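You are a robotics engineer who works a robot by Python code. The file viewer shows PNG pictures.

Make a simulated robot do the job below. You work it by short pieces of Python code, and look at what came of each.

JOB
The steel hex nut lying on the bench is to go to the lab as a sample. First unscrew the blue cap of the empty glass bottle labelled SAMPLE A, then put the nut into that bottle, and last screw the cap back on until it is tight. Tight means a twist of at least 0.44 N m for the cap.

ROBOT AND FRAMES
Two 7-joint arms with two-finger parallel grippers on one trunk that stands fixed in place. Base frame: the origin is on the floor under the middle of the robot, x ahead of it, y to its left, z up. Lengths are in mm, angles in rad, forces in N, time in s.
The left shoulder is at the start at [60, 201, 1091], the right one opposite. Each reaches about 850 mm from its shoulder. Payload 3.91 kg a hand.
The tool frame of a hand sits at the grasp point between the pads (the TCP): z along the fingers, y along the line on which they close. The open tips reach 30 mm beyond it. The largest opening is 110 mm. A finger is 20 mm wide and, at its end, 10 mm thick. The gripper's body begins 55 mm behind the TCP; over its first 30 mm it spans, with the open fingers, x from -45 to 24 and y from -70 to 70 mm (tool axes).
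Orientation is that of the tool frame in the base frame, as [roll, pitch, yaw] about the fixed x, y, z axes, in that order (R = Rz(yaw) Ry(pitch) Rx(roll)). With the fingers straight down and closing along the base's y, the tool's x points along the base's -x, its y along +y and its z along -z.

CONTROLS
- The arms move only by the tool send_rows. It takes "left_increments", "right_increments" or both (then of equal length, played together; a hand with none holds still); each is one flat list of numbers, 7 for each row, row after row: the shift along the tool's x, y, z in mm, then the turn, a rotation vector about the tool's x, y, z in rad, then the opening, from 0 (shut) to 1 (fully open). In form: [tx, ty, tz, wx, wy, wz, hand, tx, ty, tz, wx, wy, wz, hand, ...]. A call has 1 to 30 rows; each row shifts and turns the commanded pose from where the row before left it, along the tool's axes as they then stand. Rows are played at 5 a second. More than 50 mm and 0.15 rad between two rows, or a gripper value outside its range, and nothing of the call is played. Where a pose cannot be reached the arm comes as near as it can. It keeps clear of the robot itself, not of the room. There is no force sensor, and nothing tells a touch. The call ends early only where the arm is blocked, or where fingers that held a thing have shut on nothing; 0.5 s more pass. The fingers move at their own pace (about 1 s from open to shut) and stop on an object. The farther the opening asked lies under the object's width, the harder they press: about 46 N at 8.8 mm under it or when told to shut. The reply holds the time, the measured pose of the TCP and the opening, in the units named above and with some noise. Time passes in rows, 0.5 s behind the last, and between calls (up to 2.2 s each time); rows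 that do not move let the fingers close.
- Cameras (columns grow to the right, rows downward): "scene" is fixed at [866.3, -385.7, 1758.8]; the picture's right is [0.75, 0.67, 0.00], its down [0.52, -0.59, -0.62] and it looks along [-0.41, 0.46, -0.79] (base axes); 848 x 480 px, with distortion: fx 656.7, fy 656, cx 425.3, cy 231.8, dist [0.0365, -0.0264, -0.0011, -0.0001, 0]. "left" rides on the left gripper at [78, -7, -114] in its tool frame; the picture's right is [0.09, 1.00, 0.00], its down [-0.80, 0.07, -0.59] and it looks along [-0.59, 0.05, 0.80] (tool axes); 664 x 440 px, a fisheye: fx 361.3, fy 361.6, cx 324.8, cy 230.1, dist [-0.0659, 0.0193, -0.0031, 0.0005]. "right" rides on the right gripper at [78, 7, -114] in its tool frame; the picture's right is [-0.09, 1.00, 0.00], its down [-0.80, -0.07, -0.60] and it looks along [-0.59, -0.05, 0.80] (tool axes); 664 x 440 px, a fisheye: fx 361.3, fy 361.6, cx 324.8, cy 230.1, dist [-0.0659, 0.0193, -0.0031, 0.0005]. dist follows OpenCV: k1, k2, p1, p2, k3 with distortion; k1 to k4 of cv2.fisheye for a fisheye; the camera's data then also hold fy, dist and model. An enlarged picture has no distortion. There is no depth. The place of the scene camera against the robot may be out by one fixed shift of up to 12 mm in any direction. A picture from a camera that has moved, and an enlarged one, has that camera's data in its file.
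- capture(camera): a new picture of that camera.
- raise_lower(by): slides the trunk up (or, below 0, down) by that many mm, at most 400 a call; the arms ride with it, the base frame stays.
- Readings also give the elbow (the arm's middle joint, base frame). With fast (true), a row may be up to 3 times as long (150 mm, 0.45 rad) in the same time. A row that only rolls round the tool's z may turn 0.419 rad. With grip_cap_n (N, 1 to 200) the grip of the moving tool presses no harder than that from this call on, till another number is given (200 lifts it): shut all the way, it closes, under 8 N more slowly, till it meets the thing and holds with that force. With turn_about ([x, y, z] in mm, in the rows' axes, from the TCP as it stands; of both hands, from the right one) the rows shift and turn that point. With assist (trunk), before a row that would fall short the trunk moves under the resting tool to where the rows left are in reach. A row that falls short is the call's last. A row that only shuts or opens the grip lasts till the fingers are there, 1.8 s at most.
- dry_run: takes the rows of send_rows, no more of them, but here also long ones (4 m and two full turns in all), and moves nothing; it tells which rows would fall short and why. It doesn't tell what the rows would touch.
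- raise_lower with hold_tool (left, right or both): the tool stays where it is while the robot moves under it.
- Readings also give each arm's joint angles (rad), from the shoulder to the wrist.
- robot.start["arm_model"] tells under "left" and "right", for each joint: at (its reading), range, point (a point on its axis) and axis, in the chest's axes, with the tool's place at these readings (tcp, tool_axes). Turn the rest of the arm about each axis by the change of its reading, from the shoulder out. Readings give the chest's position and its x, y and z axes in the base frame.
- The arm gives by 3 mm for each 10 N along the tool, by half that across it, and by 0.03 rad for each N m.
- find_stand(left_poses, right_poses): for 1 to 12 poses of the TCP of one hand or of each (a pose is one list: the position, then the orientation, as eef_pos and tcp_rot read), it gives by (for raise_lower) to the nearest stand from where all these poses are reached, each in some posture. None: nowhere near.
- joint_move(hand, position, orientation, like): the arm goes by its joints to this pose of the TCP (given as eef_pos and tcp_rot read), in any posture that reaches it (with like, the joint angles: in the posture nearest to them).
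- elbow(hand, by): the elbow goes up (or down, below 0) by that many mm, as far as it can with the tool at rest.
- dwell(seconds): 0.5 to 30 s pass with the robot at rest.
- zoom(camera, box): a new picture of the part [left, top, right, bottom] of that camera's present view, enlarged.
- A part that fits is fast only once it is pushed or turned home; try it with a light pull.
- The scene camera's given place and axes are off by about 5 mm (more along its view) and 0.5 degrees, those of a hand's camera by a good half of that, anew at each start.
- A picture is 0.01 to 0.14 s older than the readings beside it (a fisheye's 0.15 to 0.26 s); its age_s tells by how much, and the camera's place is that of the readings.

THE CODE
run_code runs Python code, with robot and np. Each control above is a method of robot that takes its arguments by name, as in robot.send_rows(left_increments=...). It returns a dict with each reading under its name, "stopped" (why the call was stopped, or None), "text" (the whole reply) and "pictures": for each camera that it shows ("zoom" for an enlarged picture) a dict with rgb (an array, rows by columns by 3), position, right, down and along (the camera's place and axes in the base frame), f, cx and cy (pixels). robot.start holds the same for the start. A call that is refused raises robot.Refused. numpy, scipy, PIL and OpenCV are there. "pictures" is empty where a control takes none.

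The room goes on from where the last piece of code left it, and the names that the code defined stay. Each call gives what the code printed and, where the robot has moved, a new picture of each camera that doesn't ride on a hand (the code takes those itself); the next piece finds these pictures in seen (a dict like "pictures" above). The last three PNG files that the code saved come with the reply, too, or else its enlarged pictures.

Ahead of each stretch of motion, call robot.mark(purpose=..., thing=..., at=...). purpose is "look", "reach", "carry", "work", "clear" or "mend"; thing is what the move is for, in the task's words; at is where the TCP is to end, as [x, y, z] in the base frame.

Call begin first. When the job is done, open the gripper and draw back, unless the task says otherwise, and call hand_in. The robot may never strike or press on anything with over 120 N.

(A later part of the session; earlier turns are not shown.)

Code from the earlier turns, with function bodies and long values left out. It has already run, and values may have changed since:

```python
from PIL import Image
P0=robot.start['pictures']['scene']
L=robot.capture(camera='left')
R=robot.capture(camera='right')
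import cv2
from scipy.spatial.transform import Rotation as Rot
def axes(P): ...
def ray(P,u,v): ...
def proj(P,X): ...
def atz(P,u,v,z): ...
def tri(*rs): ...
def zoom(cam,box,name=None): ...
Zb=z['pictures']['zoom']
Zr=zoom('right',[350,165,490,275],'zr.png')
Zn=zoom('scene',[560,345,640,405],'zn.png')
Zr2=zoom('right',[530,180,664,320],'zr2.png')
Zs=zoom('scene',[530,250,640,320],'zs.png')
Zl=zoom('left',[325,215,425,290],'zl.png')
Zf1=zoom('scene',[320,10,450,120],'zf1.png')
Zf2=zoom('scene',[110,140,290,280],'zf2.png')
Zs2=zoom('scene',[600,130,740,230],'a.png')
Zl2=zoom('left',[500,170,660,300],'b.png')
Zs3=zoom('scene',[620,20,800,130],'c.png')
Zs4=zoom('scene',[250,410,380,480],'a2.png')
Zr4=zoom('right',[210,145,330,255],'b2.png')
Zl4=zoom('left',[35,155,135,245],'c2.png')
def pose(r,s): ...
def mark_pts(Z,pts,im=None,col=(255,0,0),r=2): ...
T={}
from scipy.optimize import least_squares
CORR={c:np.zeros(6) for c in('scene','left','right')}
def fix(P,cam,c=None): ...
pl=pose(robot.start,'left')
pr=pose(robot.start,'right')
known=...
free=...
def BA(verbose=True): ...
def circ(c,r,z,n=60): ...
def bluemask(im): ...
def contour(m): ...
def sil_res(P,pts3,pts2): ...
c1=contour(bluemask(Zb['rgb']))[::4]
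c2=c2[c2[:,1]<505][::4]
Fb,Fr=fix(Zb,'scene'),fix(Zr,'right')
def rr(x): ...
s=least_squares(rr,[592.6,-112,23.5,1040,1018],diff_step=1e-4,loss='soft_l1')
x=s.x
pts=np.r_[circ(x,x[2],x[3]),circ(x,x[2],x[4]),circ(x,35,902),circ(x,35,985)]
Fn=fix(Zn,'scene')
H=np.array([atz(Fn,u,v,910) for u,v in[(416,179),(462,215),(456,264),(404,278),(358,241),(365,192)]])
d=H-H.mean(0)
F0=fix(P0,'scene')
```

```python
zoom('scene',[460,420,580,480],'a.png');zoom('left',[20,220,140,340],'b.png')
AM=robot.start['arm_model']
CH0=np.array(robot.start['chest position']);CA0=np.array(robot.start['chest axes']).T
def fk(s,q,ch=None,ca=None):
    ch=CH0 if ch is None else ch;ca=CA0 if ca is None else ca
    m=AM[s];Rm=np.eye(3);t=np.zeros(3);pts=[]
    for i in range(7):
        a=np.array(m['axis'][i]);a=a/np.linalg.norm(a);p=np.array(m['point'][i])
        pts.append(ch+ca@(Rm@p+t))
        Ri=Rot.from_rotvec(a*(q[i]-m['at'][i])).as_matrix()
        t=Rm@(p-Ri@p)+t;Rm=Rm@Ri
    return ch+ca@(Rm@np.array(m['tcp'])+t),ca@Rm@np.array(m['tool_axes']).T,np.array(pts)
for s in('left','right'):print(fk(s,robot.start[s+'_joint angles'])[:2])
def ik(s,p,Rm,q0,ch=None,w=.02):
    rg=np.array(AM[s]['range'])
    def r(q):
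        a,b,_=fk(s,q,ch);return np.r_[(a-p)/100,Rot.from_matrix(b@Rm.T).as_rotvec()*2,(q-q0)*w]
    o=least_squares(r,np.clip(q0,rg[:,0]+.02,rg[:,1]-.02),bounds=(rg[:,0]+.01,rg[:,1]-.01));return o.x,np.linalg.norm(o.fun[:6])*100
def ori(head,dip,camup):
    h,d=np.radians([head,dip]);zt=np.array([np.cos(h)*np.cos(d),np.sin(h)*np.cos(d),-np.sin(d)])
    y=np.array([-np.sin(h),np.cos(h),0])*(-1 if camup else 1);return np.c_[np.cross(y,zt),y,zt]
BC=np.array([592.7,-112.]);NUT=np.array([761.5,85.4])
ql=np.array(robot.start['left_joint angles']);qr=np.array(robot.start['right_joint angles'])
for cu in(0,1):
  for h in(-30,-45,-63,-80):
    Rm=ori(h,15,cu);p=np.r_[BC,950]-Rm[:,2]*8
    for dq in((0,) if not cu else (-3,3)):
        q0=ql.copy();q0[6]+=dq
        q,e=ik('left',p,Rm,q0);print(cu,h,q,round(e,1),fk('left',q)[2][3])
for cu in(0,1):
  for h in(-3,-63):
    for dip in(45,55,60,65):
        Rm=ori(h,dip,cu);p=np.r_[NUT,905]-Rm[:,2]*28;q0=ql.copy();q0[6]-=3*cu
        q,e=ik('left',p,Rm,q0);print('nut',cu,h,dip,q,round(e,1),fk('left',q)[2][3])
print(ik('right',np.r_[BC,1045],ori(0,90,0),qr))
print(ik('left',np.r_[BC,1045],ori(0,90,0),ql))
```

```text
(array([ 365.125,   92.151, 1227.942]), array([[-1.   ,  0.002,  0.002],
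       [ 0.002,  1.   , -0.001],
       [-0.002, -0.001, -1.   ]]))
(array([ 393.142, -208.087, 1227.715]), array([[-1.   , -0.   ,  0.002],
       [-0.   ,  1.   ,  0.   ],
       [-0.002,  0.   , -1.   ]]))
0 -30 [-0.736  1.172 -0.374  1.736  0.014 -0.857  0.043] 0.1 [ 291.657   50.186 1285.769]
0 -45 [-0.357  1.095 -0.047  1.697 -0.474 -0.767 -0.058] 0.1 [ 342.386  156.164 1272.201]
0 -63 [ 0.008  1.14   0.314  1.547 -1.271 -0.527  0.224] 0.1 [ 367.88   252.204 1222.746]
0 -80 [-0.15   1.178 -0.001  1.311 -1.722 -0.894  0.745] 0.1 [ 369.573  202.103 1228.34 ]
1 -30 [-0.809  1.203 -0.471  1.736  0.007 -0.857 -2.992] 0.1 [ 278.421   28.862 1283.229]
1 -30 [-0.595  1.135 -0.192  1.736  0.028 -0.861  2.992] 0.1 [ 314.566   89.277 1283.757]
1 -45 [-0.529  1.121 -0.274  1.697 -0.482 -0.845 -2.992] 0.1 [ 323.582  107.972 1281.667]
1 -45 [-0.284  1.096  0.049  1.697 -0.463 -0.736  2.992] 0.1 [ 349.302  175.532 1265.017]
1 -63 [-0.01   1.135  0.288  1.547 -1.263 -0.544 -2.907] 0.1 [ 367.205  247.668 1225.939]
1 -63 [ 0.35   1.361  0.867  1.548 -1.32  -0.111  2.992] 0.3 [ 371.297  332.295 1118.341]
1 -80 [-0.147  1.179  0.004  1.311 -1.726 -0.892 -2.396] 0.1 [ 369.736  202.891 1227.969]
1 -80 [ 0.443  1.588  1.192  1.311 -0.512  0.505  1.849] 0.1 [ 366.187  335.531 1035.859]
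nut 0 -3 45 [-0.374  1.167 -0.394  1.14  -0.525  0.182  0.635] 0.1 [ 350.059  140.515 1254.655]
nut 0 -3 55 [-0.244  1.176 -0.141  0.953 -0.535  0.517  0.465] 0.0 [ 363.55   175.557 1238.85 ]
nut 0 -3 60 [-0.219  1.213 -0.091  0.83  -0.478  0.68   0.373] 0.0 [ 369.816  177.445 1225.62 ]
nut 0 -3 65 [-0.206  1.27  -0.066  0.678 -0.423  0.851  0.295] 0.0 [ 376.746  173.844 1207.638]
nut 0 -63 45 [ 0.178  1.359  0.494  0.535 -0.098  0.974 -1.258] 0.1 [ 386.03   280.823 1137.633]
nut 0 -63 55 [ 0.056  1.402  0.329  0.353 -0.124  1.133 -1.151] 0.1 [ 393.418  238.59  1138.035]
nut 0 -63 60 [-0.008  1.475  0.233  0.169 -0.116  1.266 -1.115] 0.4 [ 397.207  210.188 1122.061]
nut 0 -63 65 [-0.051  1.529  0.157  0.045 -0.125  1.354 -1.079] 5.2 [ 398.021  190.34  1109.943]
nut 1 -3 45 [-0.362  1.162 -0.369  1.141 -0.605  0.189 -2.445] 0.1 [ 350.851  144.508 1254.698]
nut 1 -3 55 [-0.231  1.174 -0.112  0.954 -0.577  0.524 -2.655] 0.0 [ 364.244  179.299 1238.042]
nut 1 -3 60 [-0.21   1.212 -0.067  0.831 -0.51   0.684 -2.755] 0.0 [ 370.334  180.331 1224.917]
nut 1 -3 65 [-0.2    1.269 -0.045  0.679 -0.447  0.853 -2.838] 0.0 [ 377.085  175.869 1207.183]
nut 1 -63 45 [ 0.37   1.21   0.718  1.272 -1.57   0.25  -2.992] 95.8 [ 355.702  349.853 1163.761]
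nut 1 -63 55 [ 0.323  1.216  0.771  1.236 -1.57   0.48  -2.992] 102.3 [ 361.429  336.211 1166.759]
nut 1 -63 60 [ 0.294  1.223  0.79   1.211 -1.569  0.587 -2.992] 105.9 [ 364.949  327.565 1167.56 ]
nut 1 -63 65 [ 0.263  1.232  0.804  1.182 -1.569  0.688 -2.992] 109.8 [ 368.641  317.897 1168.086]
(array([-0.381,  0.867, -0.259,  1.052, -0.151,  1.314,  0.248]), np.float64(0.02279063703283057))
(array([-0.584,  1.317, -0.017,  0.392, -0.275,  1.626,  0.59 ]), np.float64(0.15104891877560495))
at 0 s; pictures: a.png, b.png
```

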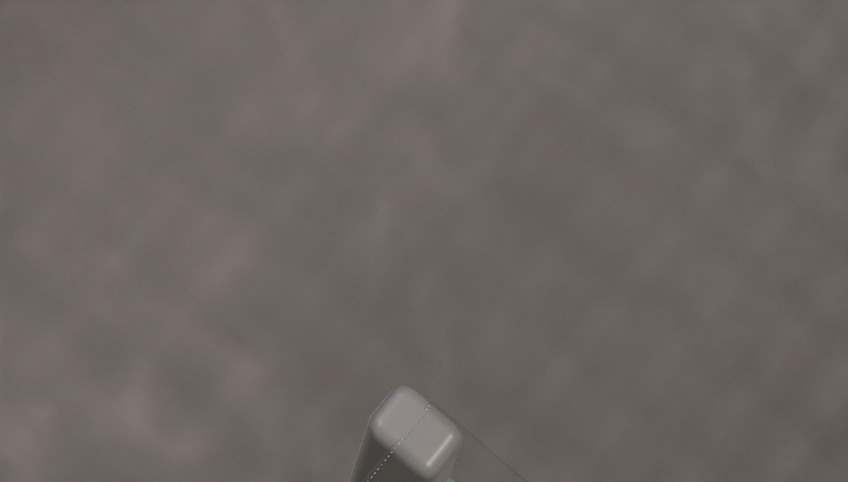

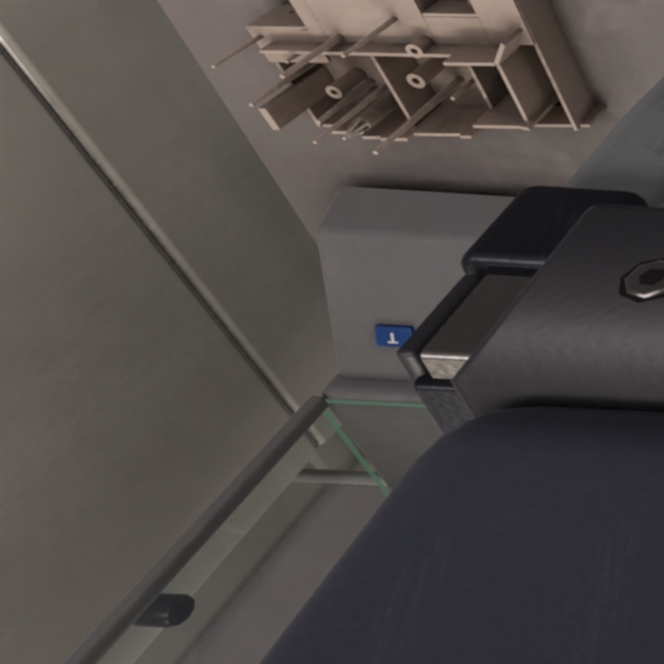

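```python
from scipy.spatial import cKDTree
from scipy.special import comb
print('post top',[atz(F0,518,474,zz) for zz in(1100,1200,1250)])
CMD={s:[*pose(robot.start,s),1.0] for s in('left','right')}
LAST=robot.start
def ease(n,a=.25):
    t=(np.arange(n)+.5)/n;v=np.minimum(1,np.minimum(t,1-t)/a+.05);u=np.cumsum(v);return u/u[-1]
def bez(ps,u):
    k=len(ps)-1;return sum(comb(k,i)*u**i*(1-u)**(k-i)*np.array(p,float) for i,p in enumerate(ps))
def seg(a,p,Rm=None,g=None,n=10,via=(),acc=.25):
    Rm=a[1] if Rm is None else Rm;g=a[2] if g is None else g
    w=Rot.from_matrix(a[1].T@Rm).as_rotvec()
    return [[bez([a[0],*via,p],u),a[1]@Rot.from_rotvec(w*u).as_matrix(),a[2]+(g-a[2])*u] for u in ease(n,acc)]
def rows(s,path):
    a=CMD[s];o=[]
    for b in path:
        o+=list(a[1].T@(b[0]-a[0]))+list(Rot.from_matrix(a[1].T@b[1]).as_rotvec())+[min(1,max(0,b[2]))];a=b
    return [round(float(v),6) for v in o]
def dev(r,s):
    p,Rm=pose(r,s);return p-CMD[s][0],Rot.from_matrix(Rm@CMD[s][1].T).as_rotvec()
def show(r):
    print('t',r['clock'],'stopped',r['stopped'],'chest',r['chest position'])
    for s in('left','right'):
        d=dev(r,s);print(' ',s,r[s+'_eef_pos'],'dp',d[0].round(1),'dw',d[1],'open',r[s+'_opening'],'q',r[s+'_joint angles'])
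def go(left=None,right=None,dry=False,quiet=False,**kw):
    global LAST
    a={}
    if left:a['left_increments']=rows('left',left)
    if right:a['right_increments']=rows('right',right)
    if dry:
        for k,v in a.items():
            v=np.reshape(v,(-1,7));print(k,len(v),'max step',np.linalg.norm(v[:,:3],axis=1).max(),np.linalg.norm(v[:,3:6],axis=1).max())
        r=robot.dry_run(**a);print(r['text']);return r
    r=robot.send_rows(**a,**kw);LAST=r
    if left:CMD['left']=list(left[-1])
    if right:CMD['right']=list(right[-1])
    if not quiet:show(r)
    if r['stopped']:print(r['text'])
    return r
def boxpts(x,y,z,st=6):
    g=[np.linspace(a,b,max(2,int(abs(b-a)/st)+1)) for a,b in(x,y,z)];return np.stack(np.meshgrid(*g),-1).reshape(-1,3)
def handpts(a):
    h=a[2]*55;P=[]
    for sg in(1,-1):
        P+=[boxpts((-10,10),(sg*h,sg*(h+10)),(5,30),4),boxpts((-11,11),(sg*h,sg*(h+15)),(-55,5))]
    P+=[boxpts((-24,24),(-70,70),(-110,-55)),boxpts((-48,-24),(-18,18),(-100,-55)),boxpts((24,110),(-28,28),(-150,-100))]
    an=np.linspace(0,6.28,30);P+=[np.c_[48*np.cos(an),48*np.sin(an),np.full(30,zz)] for zz in range(-250,-105,10)]
    return np.vstack(P)@a[1].T+a[0]
def gap(a,b):return cKDTree(handpts(a)).query(handpts(b))[0].min()
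RL=ori(-30,17,0);hd=np.array([np.cos(np.radians(-30)),np.sin(np.radians(-30)),0])
GL=np.r_[BC,960]-RL[:,2]*14
print('grip',GL,'cam',GL+RL@[78,-7,-114])
print([round(gap([GL,RL,.63],[np.r_[BC,1047],ori(h,90,0),.43]),0) for h in range(-140,181,20)])
hp=handpts([GL,RL,.63]);print('lowest over bench',hp[hp[:,0]>478][:,2].min(),hp[:,2].min())
preL=GL-hd*65+[0,0,30]
RR=ori(-140,90,0)
pL=seg(CMD['left'],preL,RL,1.,n=24,via=[preL-hd*80+[0,20,45]])
pR=seg(CMD['right'],np.r_[BC,1105],RR,.66,n=24,via=[np.r_[BC+[-20,-40],1215]])
print([round(gap(a,b)) for a,b in zip(pL,pR)])
r=go(pL,pR,dry=True)
```

```text
post top [array([ 784.837, -165.597, 1100.   ]), array([ 796.221, -199.162, 1200.   ]), array([ 801.913, -215.944, 1250.   ])]
grip [ 581.105 -105.306  964.093] cam [463.443 -45.456 922.832]
[np.float64(17.0), np.float64(18.0), np.float64(17.0), np.float64(20.0), np.float64(27.0), np.float64(38.0), np.float64(38.0), np.float64(27.0), np.float64(20.0), np.float64(17.0), np.float64(18.0), np.float64(17.0), np.float64(20.0), np.float64(27.0), np.float64(38.0), np.float64(38.0), np.float64(27.0)]
lowest over bench 888.136851182458 888.136851182458
[159, 153, 144, 135, 127, 120, 101, 95, 102, 110, 115, 121, 111, 104, 101, 96, 89, 85, 83, 79, 77, 75, 73, 73]
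left_increments 24 max step 21.980492880538733 0.07332058710894232
right_increments 24 max step 17.201692507673393 0.13140108088977046
every row is in reach
at 0 s; pictures: scene
```

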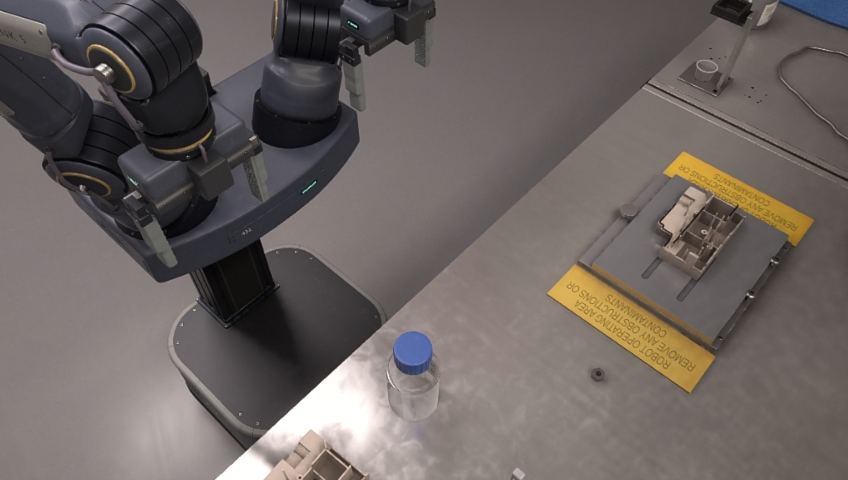

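```python
HL=-25
RL=ori(HL,19,0);hd=np.array([np.cos(np.radians(HL)),np.sin(np.radians(HL)),0])
GL=np.r_[BC,962]-RL[:,2]*15
preL=GL-hd*60+[0,0,25]
pL=seg(CMD['left'],preL,RL,1.,n=22,via=[preL-hd*80+[0,20,45]])
pR=seg(CMD['right'],np.r_[BC,1100],RR,.66,n=22,via=[np.r_[BC+[-20,-40],1215]])
print(min(gap(a,b) for a,b in zip(pL,pR)))
robot.mark(purpose='reach',thing='glass bottle SAMPLE A and its blue cap',at=[float(v) for v in GL])
r=go(pL,pR);print(r['text'])
L1=robot.capture(camera='left')['pictures']['left'];R1=robot.capture(camera='right')['pictures']['right']
Image.fromarray(L1['rgb']).save('l.png');Image.fromarray(R1['rgb']).save('r.png')
```

```text
66.07289572686398
t 5.7 stopped None chest [2.4, -0.0, 1090.9]
  left [523.6, -81.1, 991.2] dp [-1.9 -0.5 -0.7] dw [0.001 0.003 0.006] open 110.1 q [-0.426, 0.92, 0.159, 2.004, -2.817, 0.93, 2.574]
  right [591.9, -113.4, 1100.6] dp [-0.8 -1.4  0.6] dw [-0.001 -0.002 -0.   ] open 73.2 q [-0.6, 0.897, -0.717, 0.956, 0.19, 1.461, 2.513]
clock: 5.7
left_eef_pos: [523.6, -81.1, 991.2]
left_tcp_rot: [-3.141, 1.236, 2.712]
left_opening: 110.1
left_joint angles: [-0.426, 0.92, 0.159, 2.004, -2.817, 0.93, 2.574]
left_elbow: [306.3, 167.5, 1322.3]
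right_eef_pos: [591.9, -113.4, 1100.6]
right_tcp_rot: [3.139, -0.001, 0.698]
right_opening: 73.2
right_joint angles: [-0.6, 0.897, -0.717, 0.956, 0.19, 1.461, 2.513]
right_elbow: [276.0, -134.3, 1339.8]
left joints allow a turn about the tool's z of: [5.76, -1.396]
right joints allow a turn about the tool's z of: [0.698, -5.934]
trunk travel left (down, up): [-535.0, 55.0]
chest position: [2.4, -0.0, 1090.9]
chest axes: [[1.0, 0.0, -0.0023], [0.0, 1.0, 0.0001], [0.0023, -0.0001, 1.0]]
at 6 s; pictures: scene, l.png, r.png
```

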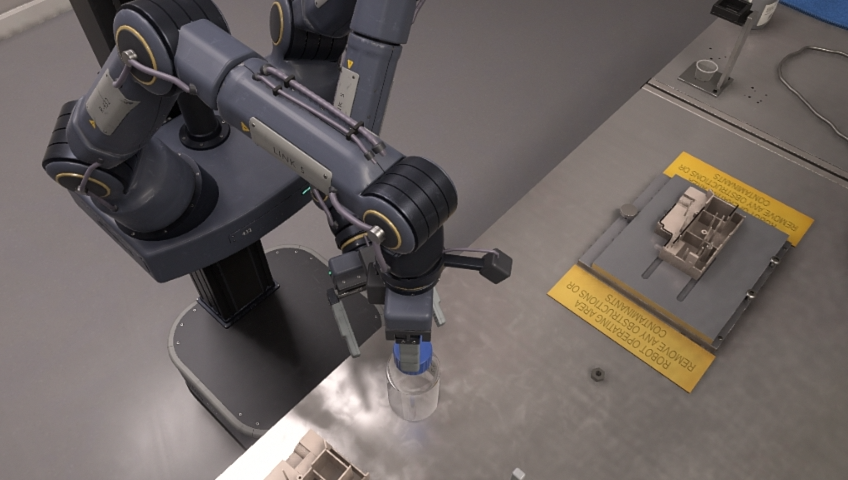

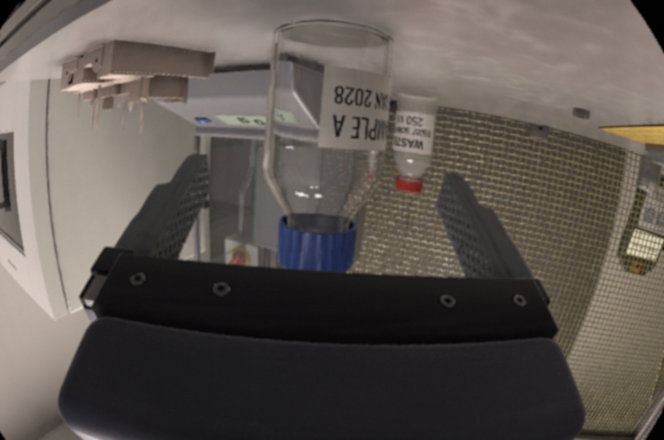

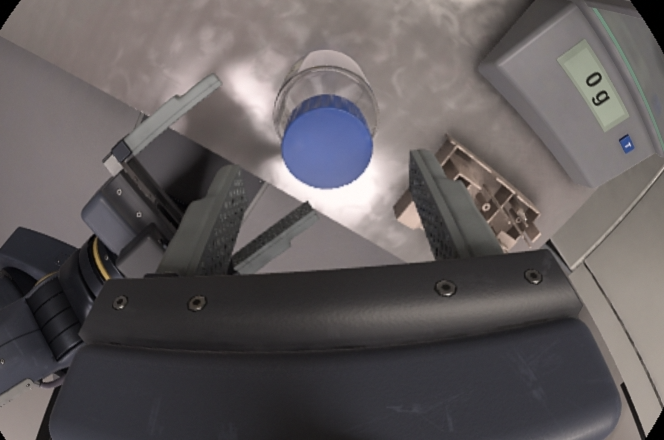

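```python
Zr5=zoom('right',[245,40,405,200]);Zl5=zoom('left',[190,10,460,280]);Zs5=zoom('scene',[320,220,540,430])
Fr5,Fl5,Fs5=fix(Zr5,'right'),fix(Zl5,'left'),fix(Zs5,'scene')
pts=np.r_[circ(BC,23.5,1040),circ(BC,23.5,1015),circ(BC,34.5,902),circ(BC,34.5,985)]
Image.fromarray(mark_pts(Fr5,pts,r=1)).save('a.png');Image.fromarray(mark_pts(Fl5,pts,r=1)).save('b.png')
p,Rm=pose(LAST,'right');p2,Rm2=pose(LAST,'left')
Image.fromarray(mark_pts(Fs5,[p+Rm@v for v in([78,7,-114],[100,7,-114],[100,7,-150],[78,7,-150])]+[p2+Rm2@[x,y,30] for x in(-9.6,9.6) for y in(-55,55)])).save('c.png')
```

```text
at 6 s; pictures: a.png, b.png, c.png
```

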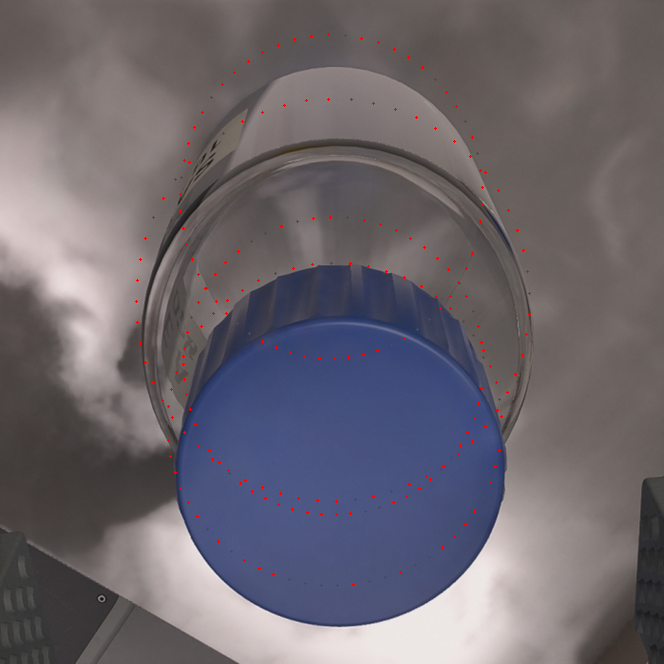

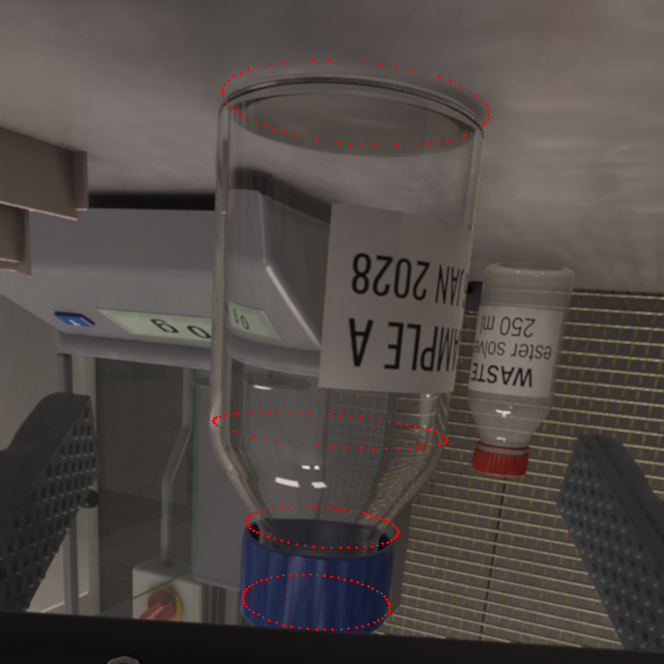

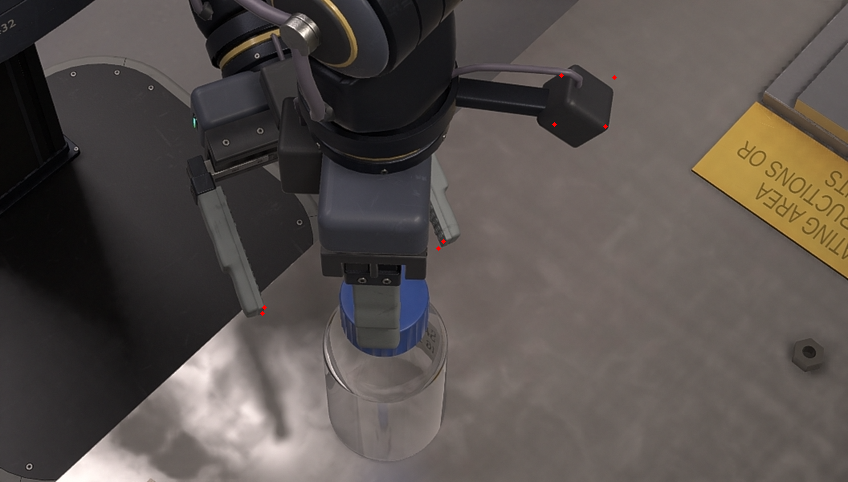

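```python
Zr6=zoom('right',[390,115,550,275],'a.png');Zr7=zoom('right',[170,60,340,230],'b.png');Zl6=zoom('left',[545,70,664,180],'c.png')
```

```text
at 6 s; pictures: a.png, b.png, c.png
```

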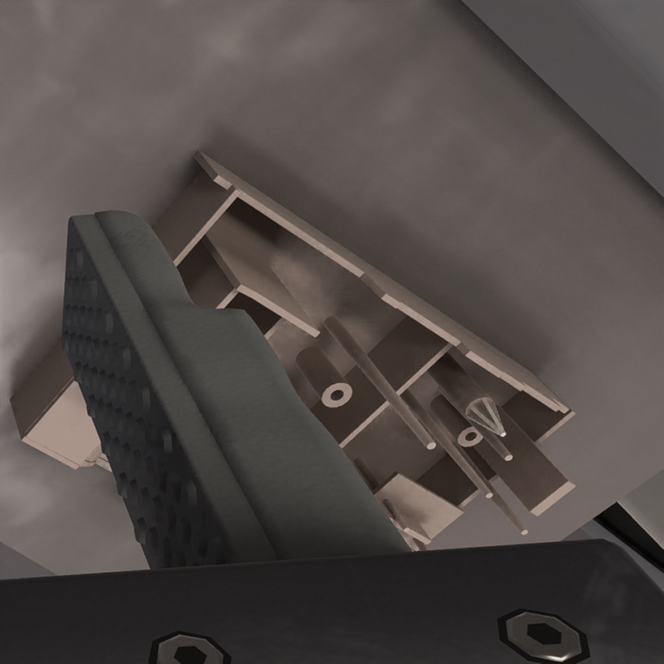

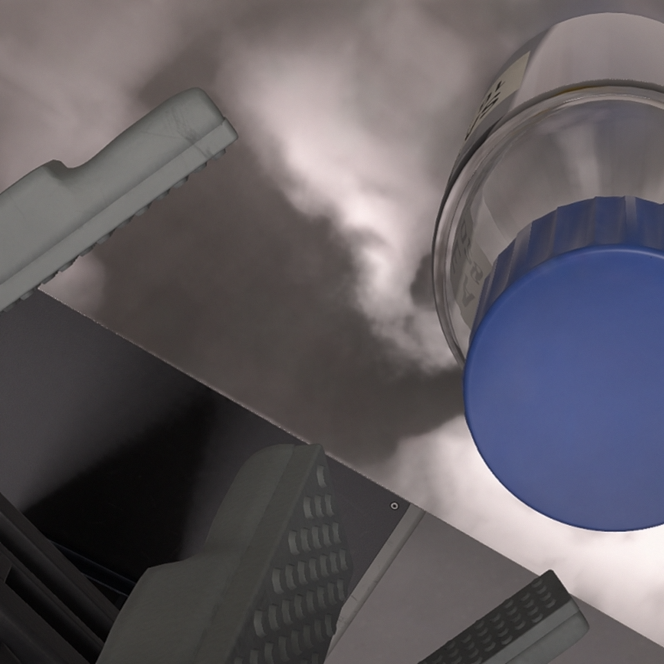

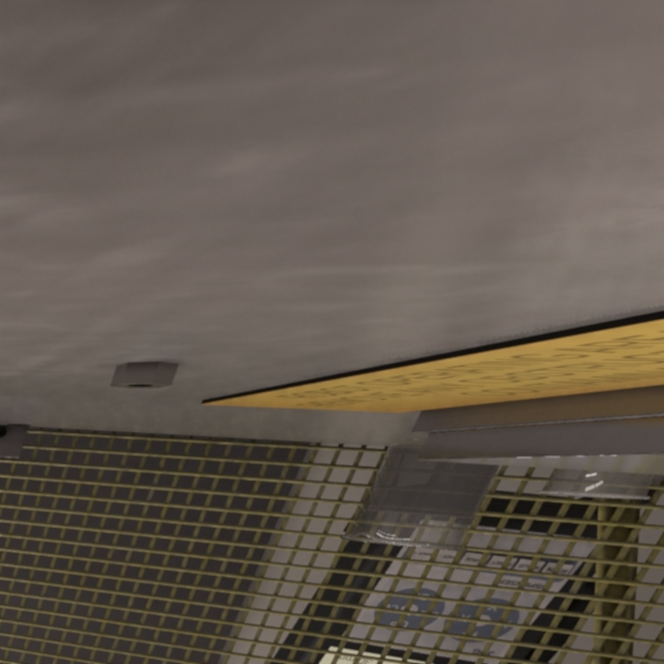

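```python
Zl7=zoom('left',[50,10,230,160],'a2.png');Zs7=zoom('scene',[325,295,465,385],'b2.png')
Image.fromarray(np.hstack([bluemask(Zr5['rgb']),bluemask(Zl5['rgb']),bluemask(Zr['rgb'])])*255).save('c2.png')
```

```text
at 6 s; pictures: a2.png, b2.png, c2.png
```

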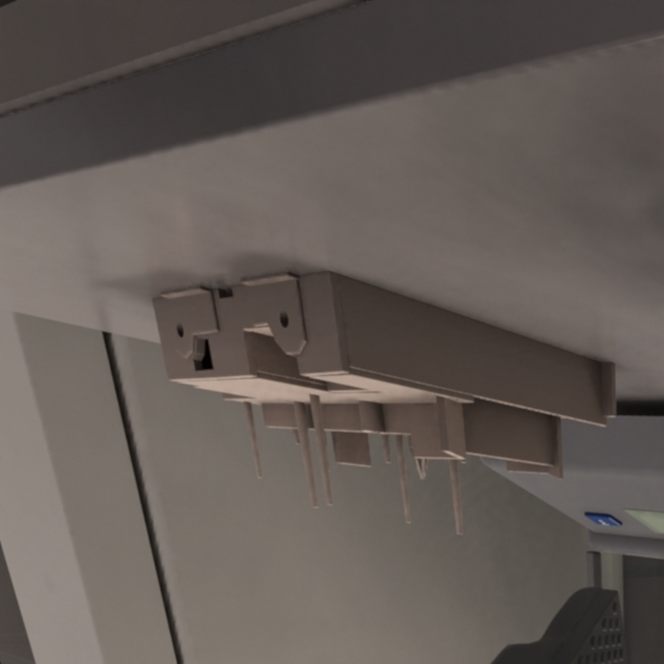

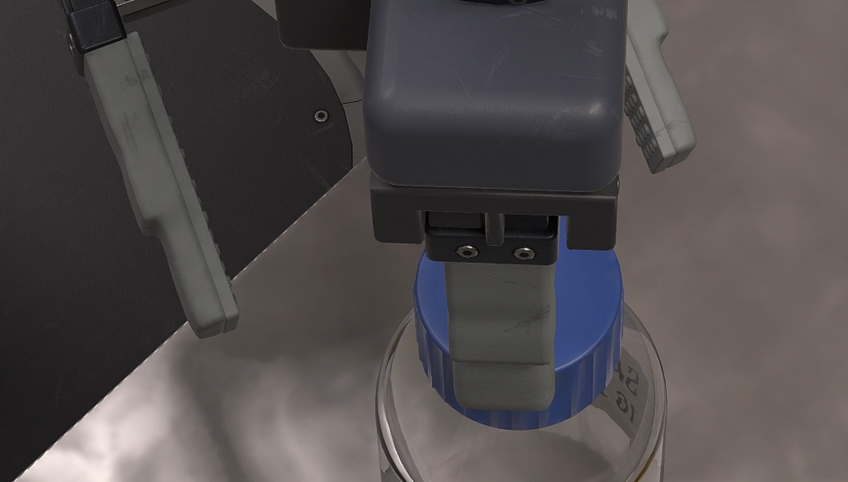

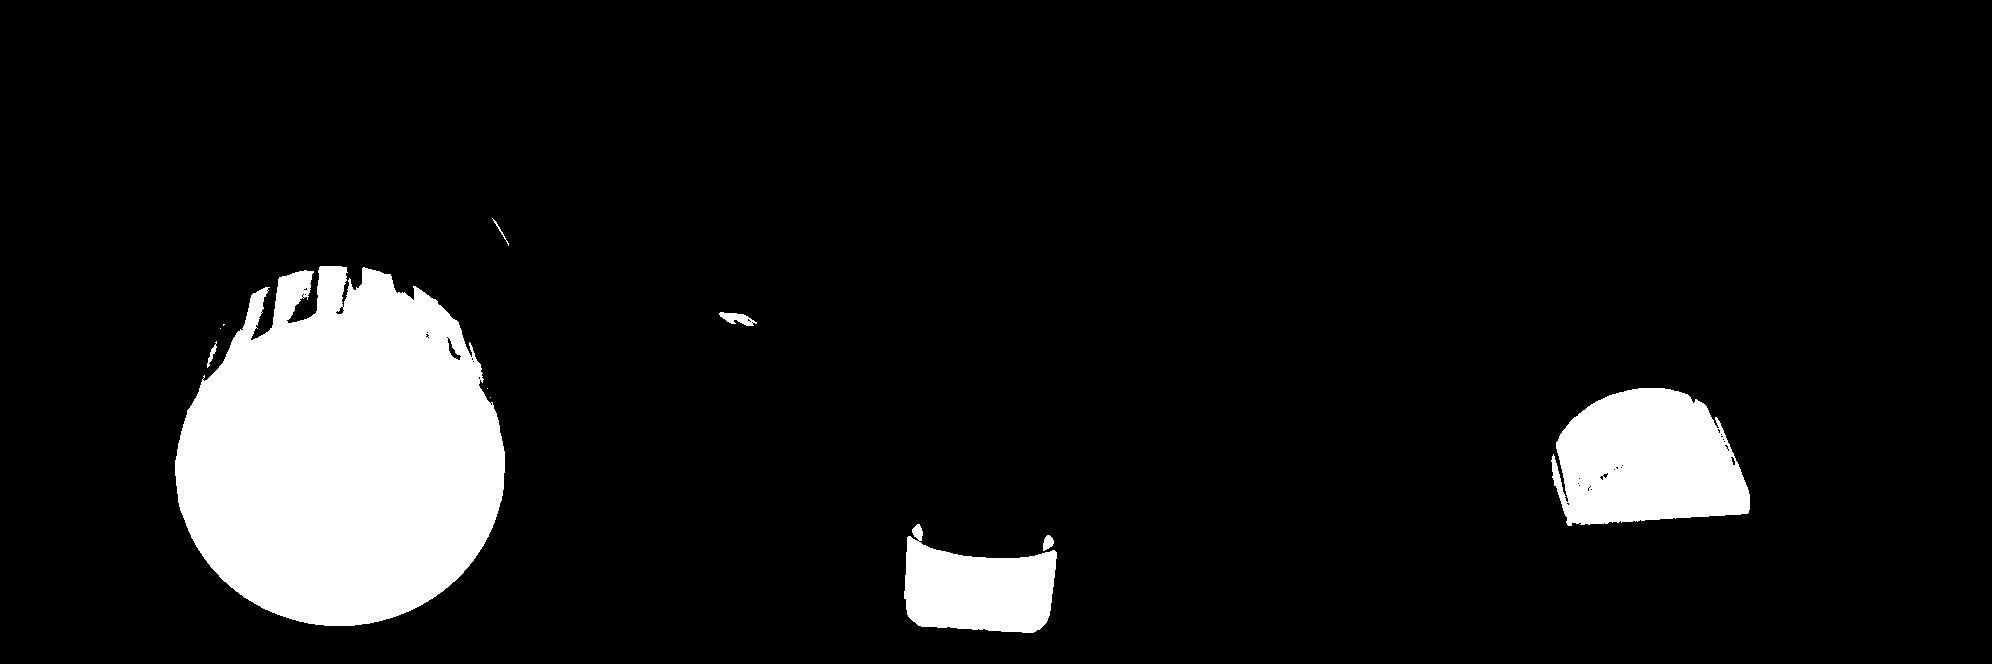

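```python
pl1=pose(LAST,'left');pr1=pose(LAST,'right')
POSES={'l0':pl,'r0':pr,'l1':pl1,'r1':pr1}
for P in(T['l-'],T['l+'],Zl,Zl2,Zl4):P['k']='l0'
for P in(T['r-'],T['r+'],Zr,Zr2,Zr4):P['k']='r0'
for P in(Zl5,Zl6,Zl7):P['k']='l1'
for P in(Zr5,Zr6,Zr7):P['k']='r1'
KN=[(c,P,'l0' if ps is pl else 'r0',a,uv,sg) for c,P,ps,a,uv,sg in known]
KN+=[('right',Zr7,'l1',(-1,55),(239,137),3),('right',Zr7,'l1',(-1,-55),(571,596),3),('right',Zr7,'l1',(1,-55),(551,569),3),
 ('right',Zr7,'r1',(1,-36.6),(322,443),4),('right',Zr6,'r1',(1,36.6),(69,216),4),('right',Zr6,'r1',(-1,36.6),(61,343),4),
 ('scene',Zs7,'l1',(-1,-55),(239,314),3),('scene',Zs7,'l1',(1,-55),(236,330),3),('scene',Zs7,'l1',(-1,55),(664,159),3),('scene',Zs7,'l1',(1,55),(654,174),3)]
free['p1'][1].extend([('right',Zr6,22,439),('left',Zl7,350,372)])
free['p4'][1].append(('left',Zl7,252,375))
free['p5'][1].extend([('right',Zr6,431,446),('left',Zl7,460,534)])
free['p6'][1].append(('left',Zl7,260,478))
free['p7']=(None,[('right',Zr4,326,444),('left',Zl4,359,406),('right',Zr6,337,395)])
free['p8']=(None,[('right',Zr4,157,492),('left',Zl4,251,421),('right',Zr6,469,437)])
free['p1b']=(0,[('left',Zl7,330,271),('left',Zl4,510,241)])
free['nut']=(8,[('scene',Zn,410.2,228.4),('left',Zl6,141,385)])
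ca=contour(bluemask(Zb['rgb']));cb=contour(bluemask(Zr5['rgb']));cc=contour(bluemask(Zr['rgb']));cd=contour(bluemask(Zl5['rgb']))
def sub(c,n=7):
    c=c[np.argsort(c[:,0])];return c[np.linspace(0,len(c)-1,n).astype(int)]
CIRC=[('scene',Zb,0,np.r_[sub(ca[ca[:,1]<125]),[[397,206]]]),('right',Zr5,0,np.r_[sub(cb[cb[:,1]>510]),[[340,319]]]),('right',Zr,0,np.array([[345,448.]])),
 ('scene',Zb,1,np.array([[397,242.],[360,233],[433,233]])),('right',Zr5,1,np.array([[335,265.],[260,288],[430,293]])),('right',Zr,1,sub(cc[(cc[:,1]<420)&(cc[:,0]<355)],4)),
 ('left',Zl5,1,sub(cd[(cd[:,1]<562)&(cd[:,0]>246)&(cd[:,0]<389)],5))]
def pert(k,e):
    p,Rm=POSES[k];D=Rot.from_rotvec(e[3:]).as_matrix();return p,D,e[:3]
def BA2(sp=.5,sr=.002,verbose=True):
    names=list(free);ks=list(POSES)
    X0=[tri(*[ray(fix(P,c),u,v) for c,P,u,v in free[n][1]])[0] for n in names]
    o1=27;o2=o1+6*len(ks);lab=[]
    def res(x):
        lab.clear()
        C={'scene':x[0:6],'left':x[6:12],'right':x[12:18]};hw,tz,zb=x[18:21];r=[]
        E={k:pert(k,x[o1+6*i:o1+6*i+6]) for i,k in enumerate(ks)};cache={}
        def add(v,l): v=np.ravel(v);r.extend(v);lab.extend([l]*len(v))
        def cam(c,P):
            if id(P) not in cache:
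                Q=fix(P,c,C[c])
                if 'k' in P:
                    p,D,t=E[P['k']];Q['position']=p+t+D@(Q['position']-p)
                    for a in('right','down','along'):Q[a]=D@Q[a]
                cache[id(P)]=(Q['position'],np.array([Q['right'],Q['down'],Q['along']]),P['f'],np.array([P['cx'],P['cy']]))
            return cache[id(P)]
        def pj(c,P,X):
            o,M,f,c0=cam(c,P);v=(np.atleast_2d(X)-o)@M.T;return v[:,:2]/v[:,2:]*f+c0
        add(C['scene']/[6,6,8,.008,.008,.008],'ps')
        for c in('left','right'): add(C[c]/[3,3,5,.007,.007,.007],'p'+c)
        add([(hw-10)/.5,(tz-30)/.5,(x[23]-x[25]+.4)/.4],'geo')
        add(x[o1:o2]/np.tile([sp]*3+[sr]*3,len(ks)),'pose')
        for c,P,k,(sx,y),uv,sg in KN:
            p,D,t=E[k];add((pj(c,P,p+t+D@POSES[k][1]@[sx*hw,y,tz])[0]-uv)/sg,(c,k,sx,y))
        for i,n in enumerate(names):
            X=x[o2+3*i:o2+3+3*i]
            if free[n][0] is not None: add((X[2]-zb-free[n][0])/.4,n)
            for c,P,u,v in free[n][1]: add((pj(c,P,X)[0]-[u,v])/1.5,(n,c,P.get('k')))
        for c,P,j,uv in CIRC:
            o,M,f,c0=cam(c,P);d=np.c_[(uv-c0)/f,np.ones(len(uv))]@M;W=o+d*((x[24+2*j]-o[2])/d[:,2:])
            add((np.linalg.norm(W[:,:2]-x[21:23],axis=1)-x[23+2*j])/(.8 if c=='left' else .4),('circ',c,j))
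        return np.array(r)
    x0=np.r_[CORR['scene'],CORR['left'],CORR['right'],10,30,900,BC,23,1040,23.5,1015,np.zeros(6*len(ks)),np.ravel(X0)]
    s=least_squares(res,x0,x_scale='jac',loss='soft_l1',f_scale=2);x=s.x;sd=np.sqrt(np.diag(np.linalg.inv(s.jac.T@s.jac)))
    CORR['scene'],CORR['left'],CORR['right']=x[0:6],x[6:12],x[12:18]
    f=res(x);print('cost',s.cost,len(f)-len(x),[(lab[i],round(f[i],1)) for i in np.argsort(-np.abs(f))[:6]]);print(CORR);print('hw tz zb cap',x[18:27],sd[18:27]);print(x[o1:o2].reshape(-1,6))
    out={n:x[o2+3*i:o2+3+3*i] for i,n in enumerate(names)};print('nut',out['nut'])
    return x,out
x,out=BA2()
x,out=BA2(1.5,.005)
```

```text
cost 84.92440823740962 124 [(('right', 'r1', 1, -36.6), np.float64(-7.0)), (('right', 'r1', 1, 36.6), np.float64(-6.8)), (('right', 'r1', -1, 36.6), np.float64(-6.7)), ('pose', np.float64(4.5)), ('pose', np.float64(-3.8)), (('p1', 'left', 'l1'), np.float64(-2.7))]
{'scene': array([-9.168,  0.258, 12.73 ,  0.003, -0.001, -0.007]), 'left': array([ 0.051,  0.27 , -0.838, -0.003, -0.005,  0.002]), 'right': array([ 0.579,  4.093,  7.362,  0.002, -0.002,  0.004])}
hw tz zb cap [   9.573   29.693  903.184  590.318 -113.283   22.927 1043.429   23.118
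 1018.291] [0.157 0.462 0.79  0.495 0.505 0.128 0.656 0.195 0.561]
[[-0.006 -1.916 -0.088 -0.    -0.001 -0.001]
 [ 0.108  0.404  0.243  0.    -0.    -0.   ]
 [-1.004 -0.417  0.258 -0.     0.001 -0.001]
 [ 0.878  2.251 -0.394  0.    -0.001 -0.001]]
nut [757.85   82.412 911.221]
cost 67.11070582018701 124 [(('right', 'r1', 1, -36.6), np.float64(-7.6)), (('right', 'r1', -1, 36.6), np.float64(-7.0)), (('right', 'r1', 1, 36.6), np.float64(-7.0)), (('p1', 'left', 'l1'), np.float64(-2.6)), ('pose', np.float64(-2.3)), ('ps', np.float64(1.9))]
{'scene': array([-8.031,  0.387, 15.293,  0.003, -0.003, -0.008]), 'left': array([-0.23 ,  0.298, -0.028, -0.001, -0.003,  0.002]), 'right': array([ 0.522,  3.805,  7.69 , -0.   , -0.001,  0.002])}
hw tz zb cap [   9.553   29.963  903.848  590.201 -113.141   22.858 1043.401   23.158
 1018.635] [0.149 0.477 1.285 0.921 1.017 0.135 1.052 0.209 1.061]
[[ 0.269 -3.379 -0.264 -0.002 -0.003 -0.   ]
 [ 0.458  0.848  0.039 -0.001  0.002 -0.002]
 [-1.234 -0.457  1.071  0.001  0.003 -0.002]
 [ 0.919  2.664 -0.47  -0.001 -0.002 -0.002]]
nut [756.743  81.909 911.768]
at 6 s; pictures: none, as the robot has not moved
```

```python
for n,P,k in[('L',L['pictures']['left'],'l0'),('R',R['pictures']['right'],'r0'),('L1',L1,'l1'),('R1',R1,'r1')]+[('z',P,P['k']) for P in(T['l-'],T['l+'],Zl,Zl2,Zl4,T['r-'],T['r+'],Zr,Zr2,Zr4,Zl5,Zl6,Zl7,Zr5,Zr6,Zr7)]:
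    p,Rm=POSES[k];print(n,k,Rm.T@(P['position']-p),Rm.T@P['along'],Rm.T@P['right'],P['position'])
print(L.keys())
for s in('left','right'):
    print(fk(s,LAST[s+'_joint angles'],np.array(LAST['chest position']),np.array(LAST['chest axes']).T)[0],LAST[s+'_eef_pos'],CMD[s][0])
```

```text
L l0 [  78.702   -7.593 -113.817] [-0.593  0.055  0.803] [ 0.09   0.996 -0.002] [ 287.8   85.9 1340.3]
R r0 [  81.623    6.215 -113.133] [-0.592 -0.052  0.804] [-0.089  0.996 -0.   ] [ 313.2 -202.1 1340.6]
L1 l1 [  75.54    -5.818 -114.873] [-0.593  0.049  0.804] [0.086 0.996 0.003] [400.  -30.8 957.6]
R1 r1 [  77.715    5.353 -115.009] [-0.592 -0.052  0.804] [-0.087  0.996  0.001] [ 654.6  -67.4 1215.7]
z l0 [  78.702   -7.593 -113.817] [-0.593  0.055  0.803] [ 0.09   0.996 -0.002] [ 287.8   85.9 1340.3]
z l0 [  78.702   -7.593 -113.817] [-0.593  0.055  0.803] [ 0.09   0.996 -0.002] [ 287.8   85.9 1340.3]
z l0 [  78.702   -7.593 -113.817] [-0.593  0.055  0.803] [ 0.09   0.996 -0.002] [ 287.8   85.9 1340.3]
z l0 [  78.702   -7.593 -113.817] [-0.593  0.055  0.803] [ 0.09   0.996 -0.002] [ 287.8   85.9 1340.3]
z l0 [  78.702   -7.593 -113.817] [-0.593  0.055  0.803] [ 0.09   0.996 -0.002] [ 287.8   85.9 1340.3]
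z r0 [  81.623    6.215 -113.133] [-0.592 -0.052  0.804] [-0.089  0.996 -0.   ] [ 313.2 -202.1 1340.6]
z r0 [  81.623    6.215 -113.133] [-0.592 -0.052  0.804] [-0.089  0.996 -0.   ] [ 313.2 -202.1 1340.6]
z r0 [  81.623    6.215 -113.133] [-0.592 -0.052  0.804] [-0.089  0.996 -0.   ] [ 313.2 -202.1 1340.6]
z r0 [  81.623    6.215 -113.133] [-0.592 -0.052  0.804] [-0.089  0.996 -0.   ] [ 313.2 -202.1 1340.6]
z r0 [  81.623    6.215 -113.133] [-0.592 -0.052  0.804] [-0.089  0.996 -0.   ] [ 313.2 -202.1 1340.6]
z l1 [  75.54    -5.818 -114.873] [-0.593  0.049  0.804] [0.086 0.996 0.003] [400.  -30.8 957.6]
z l1 [  75.54    -5.818 -114.873] [-0.593  0.049  0.804] [0.086 0.996 0.003] [400.  -30.8 957.6]
z l1 [  75.54    -5.818 -114.873] [-0.593  0.049  0.804] [0.086 0.996 0.003] [400.  -30.8 957.6]
z r1 [  77.715    5.353 -115.009] [-0.592 -0.052  0.804] [-0.087  0.996  0.001] [ 654.6  -67.4 1215.7]
z r1 [  77.715    5.353 -115.009] [-0.592 -0.052  0.804] [-0.087  0.996  0.001] [ 654.6  -67.4 1215.7]
z r1 [  77.715    5.353 -115.009] [-0.592 -0.052  0.804] [-0.087  0.996  0.001] [ 654.6  -67.4 1215.7]
dict_keys(['stopped', 'text', 'taken', 'pictures'])
[522.223 -81.296 993.793] [523.6, -81.1, 991.2] [525.468 -80.649 991.884]
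[ 589.754 -112.373 1102.225] [591.9, -113.4, 1100.6] [ 592.7 -112.  1100. ]
at 6 s; pictures: none, as the robot has not moved
```

```python
def mount(s):
    g=1 if s=='left' else -1
    al=np.array([-.5925,.052*g,.8038]);al/=np.linalg.norm(al);ri=np.array([al[1],-al[0],0]);ri/=np.linalg.norm(ri)
    return np.array([78,-7.*g,-114]),np.c_[ri,np.cross(al,ri),al]
def cpose(P,s):
    t,M=mount(s);Rm=axes(P)@M.T;return np.array(P['position'])-Rm@t,Rm
POSES={'l0':cpose(Zl,'left'),'r0':cpose(Zr,'right'),'l1':cpose(L1,'left'),'r1':cpose(R1,'right')}
for k,v in POSES.items():print(k,v[0],Rot.from_matrix(v[1]).as_euler('xyz'))
print('moved L',POSES['l1'][0]-POSES['l0'][0],CMD['left'][0]-pl[0]);print('moved R',POSES['r1'][0]-POSES['r0'][0],CMD['right'][0]-pr[0])
x,out=BA2(.4,.001)
x,out=BA2(1.,.003)
```

```text
l0 [ 365.751   93.113 1226.28 ] [ 3.141 -0.    -3.14 ]
r0 [ 390.95  -209.035 1226.425] [ 3.141 -0.002  3.141]
l1 [523.933 -80.385 993.807] [-3.141  1.236  2.709]
r1 [ 590.625 -112.22  1101.563] [ 3.14  -0.002  0.698]
moved L [ 158.182 -173.498 -232.473] [ 159.068 -173.949 -234.516]
moved R [ 199.675   96.815 -124.863] [ 198.1   96.2 -127.3]
cost 37.281694894583 124 [(('p1', 'left', 'l1'), np.float64(-3.2)), (('scene', 'r0', -1, 55), np.float64(-2.9)), (('scene', 'r0', 1, 55), np.float64(-2.8)), ('pose', np.float64(2.3)), ('pose', np.float64(1.9)), ('pose', np.float64(-1.7))]
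{'scene': array([-9.098, -0.284,  9.58 ,  0.003, -0.001, -0.007]), 'left': array([ 0.031, -0.238, -2.052, -0.004, -0.005,  0.002]), 'right': array([-0.971,  0.513,  6.027, -0.004,  0.   ,  0.003])}
hw tz zb cap [   9.664   29.634  902.206  590.263 -112.672   23.075 1042.176   23.328
 1017.191] [0.129 0.424 0.704 0.353 0.383 0.125 0.575 0.184 0.475]
[[-0.104 -0.698  0.146 -0.    -0.    -0.001]
 [ 0.76   0.937  0.094  0.    -0.    -0.   ]
 [-0.366 -0.667 -0.165 -0.     0.    -0.   ]
 [-0.083  0.528 -0.06   0.    -0.    -0.   ]]
nut [758.859  83.568 910.361]
cost 25.254673855016392 124 [(('p1', 'left', 'l1'), np.float64(-2.7)), ('pose', np.float64(2.1)), ('pose', np.float64(1.9)), ('pose', np.float64(-1.8)), (('scene', 'r0', -1, 55), np.float64(-1.7)), ('ps', np.float64(1.7))]
{'scene': array([-9.143,  0.035, 13.276,  0.003, -0.001, -0.008]), 'left': array([-0.254, -0.246, -1.151, -0.003, -0.003,  0.001]), 'right': array([-0.879,  0.818,  6.383, -0.001, -0.   ,  0.003])}
hw tz zb cap [   9.627   29.847  902.773  590.016 -112.442   22.961 1042.63    23.091
 1017.415] [0.127 0.466 1.015 0.703 0.683 0.133 0.827 0.203 0.794]
[[ 0.185 -1.829 -0.117 -0.001 -0.001 -0.001]
 [ 2.145  1.874  0.05  -0.    -0.    -0.   ]
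 [-0.885 -0.537  0.165  0.     0.001 -0.   ]
 [-0.654  0.586  0.028  0.     0.    -0.   ]]
nut [757.529  83.386 910.742]
at 6 s; pictures: none, as the robot has not moved
```

```python
x,out=BA2(.7,.0015)
ZB=902.4;BC=np.array([590.2,-112.6])
CMD['left'][0]=np.array([523.6,-80.9,993.2]);CMD['right'][0]=np.array([590.6,-112.2,1101.2])
GL=np.r_[BC,963]-RL[:,2]*15
pL=seg(CMD['left'],GL,RL,.80,n=7,via=[GL-hd*25+[0,0,2]],acc=.35)
pL+=[[GL,RL,0.]]
robot.mark(purpose='reach',thing='glass bottle SAMPLE A',at=[float(v) for v in GL])
r=go(pL)
def capfit(P,cam,zt=1042.3):
    c=contour(bluemask(P['rgb']));c=c[c[:,1]>c[:,1].max()-.33*np.ptp(c[:,0])];F=fix(P,cam)
    W=np.array([atz(F,u,v,zt) for u,v in c[::5]])
    s=least_squares(lambda y:np.r_[np.linalg.norm(W[:,:2]-y[:2],axis=1)-y[2]],[*BC,23],loss='soft_l1',f_scale=.2);return s.x
print('before',capfit(Zr5,'right'))
Zr8=zoom('right',[245,40,405,200],'a.png');print('after',capfit(Zr8,'right'),cpose(Zr8,'right')[0])
L2=robot.capture(camera='left')['pictures']['left'];Image.fromarray(L2['rgb']).save('l.png');print(cpose(L2,'left')[0],GL)
```

```text
cost 29.683769526099447 124 [(('p1', 'left', 'l1'), np.float64(-2.9)), ('pose', np.float64(2.3)), ('pose', np.float64(2.1)), (('scene', 'r0', -1, 55), np.float64(-2.1)), ('pose', np.float64(-2.1)), (('scene', 'r0', 1, 55), np.float64(-2.0))]
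{'scene': array([-9.029,  0.026, 11.697,  0.003, -0.001, -0.008]), 'left': array([-0.117, -0.266, -1.511, -0.004, -0.004,  0.001]), 'right': array([-0.911,  0.724,  6.237, -0.002, -0.   ,  0.003])}
hw tz zb cap [   9.641   29.75   902.514  590.139 -112.506   23.009 1042.42    23.178
 1017.268] [0.128 0.454 0.86  0.529 0.526 0.13  0.702 0.196 0.641]
[[ 0.042 -1.44   0.074 -0.    -0.001 -0.001]
 [ 1.631  1.497  0.08   0.    -0.    -0.   ]
 [-0.694 -0.58  -0.075 -0.     0.001  0.   ]
 [-0.394  0.598 -0.022  0.    -0.    -0.   ]]
nut [758.058  83.531 910.566]
t 8.8 stopped None chest [2.7, -0.0, 1090.8]
  left [578.3, -106.7, 965.6] dp [ 1.  -0.1 -2.3] dw [0.002 0.    0.005] open 67.9 q [-0.414, 1.061, 0.138, 1.772, -2.843, 0.84, 2.555]
  right [592.1, -113.5, 1100.4] dp [ 1.5 -1.3 -0.8] dw [ 0.    -0.001 -0.   ] open 73.2 q [-0.6, 0.897, -0.717, 0.956, 0.19, 1.461, 2.513]
before [ 590.503 -113.069   23.084]
after [ 591.    -112.323   22.916] [ 590.877 -112.222 1101.39 ]
[ 579.417 -105.522  965.685] [ 577.346 -106.606  967.884]
at 9 s; pictures: scene, a.png, l.png
```

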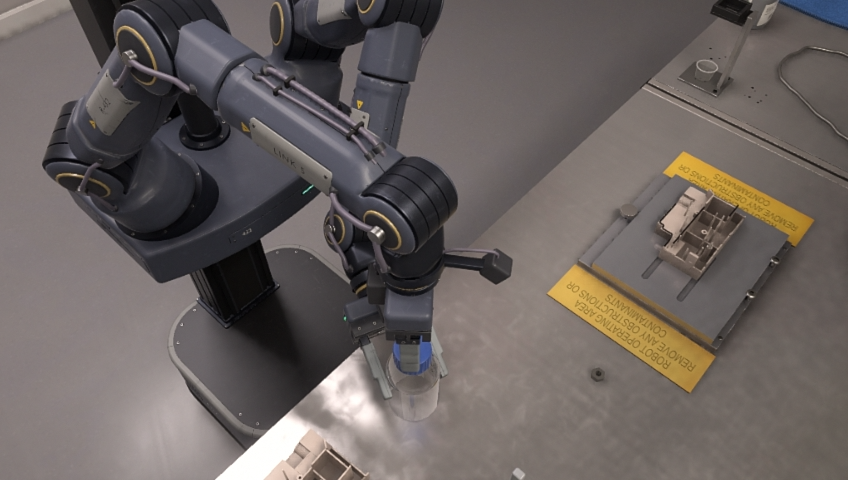

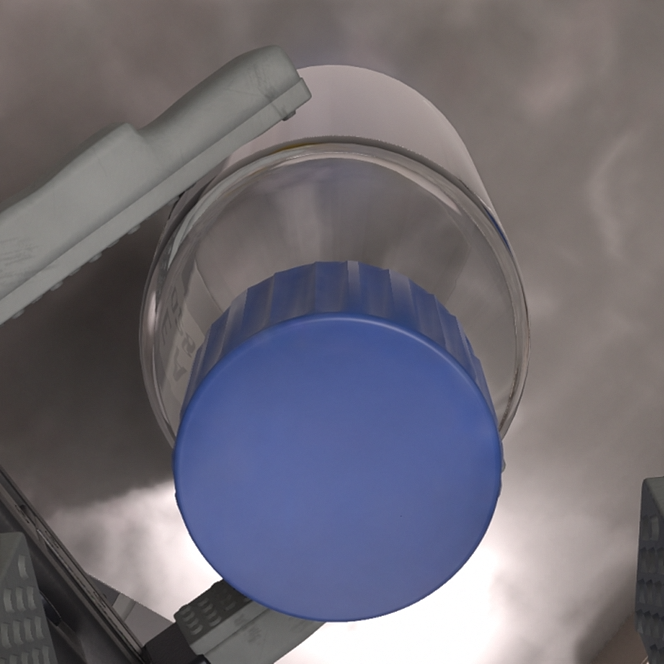

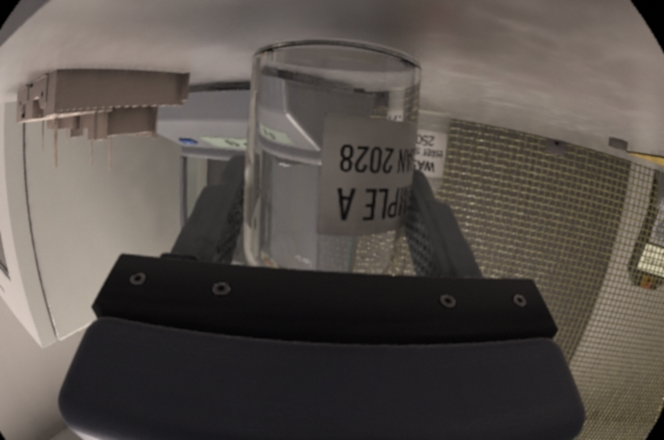

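```python
GR=np.array([590.7,-112.2,1049.5])
print(gap([GL,RL,.62],[GR,RR,.55]))
pR=seg(CMD['right'],GR,RR,.55,n=6,acc=.4)+[[GR,RR,0.]]
robot.mark(purpose='reach',thing='blue cap',at=[float(v) for v in GR])
r=go(right=pR)
def look(name=''):
    a=robot.capture(camera='left')['pictures']['left'];b=robot.capture(camera='right')['pictures']['right']
    print('cam poses',cpose(a,'left')[0].round(1),cpose(b,'right')[0].round(1),'dw',Rot.from_matrix(cpose(a,'left')[1]@CMD['left'][1].T).as_rotvec(),Rot.from_matrix(cpose(b,'right')[1]@CMD['right'][1].T).as_rotvec())
    Image.fromarray(np.hstack([a['rgb'],b['rgb']])).save('lr%s.png'%name);return a,b
L3,R3=look()
Zg0=zoom('right',[235,90,415,270],'a.png');Zsg=zoom('scene',[340,300,490,430],'b.png')
```

```text
10.479392931922584
t 11.6 stopped None chest [2.8, -0.1, 1090.8]
  left [578.6, -106.7, 965.7] dp [ 1.3 -0.1 -2.2] dw [ 0.001 -0.003  0.005] open 67.9 q [-0.412, 1.063, 0.138, 1.772, -2.848, 0.843, 2.557]
  right [591.1, -112.2, 1047.7] dp [ 0.4  0.  -1.8] dw [ 0.    -0.001 -0.002] open 45.3 q [-0.588, 0.932, -0.703, 1.07, 0.204, 1.318, 2.498]
cam poses [ 576.8 -106.1  967.3] [ 589.3 -113.1 1048.3] dw [-0.    -0.003  0.004] [-0.    -0.    -0.003]
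at 12 s; pictures: scene, lr.png, a.png, b.png
```

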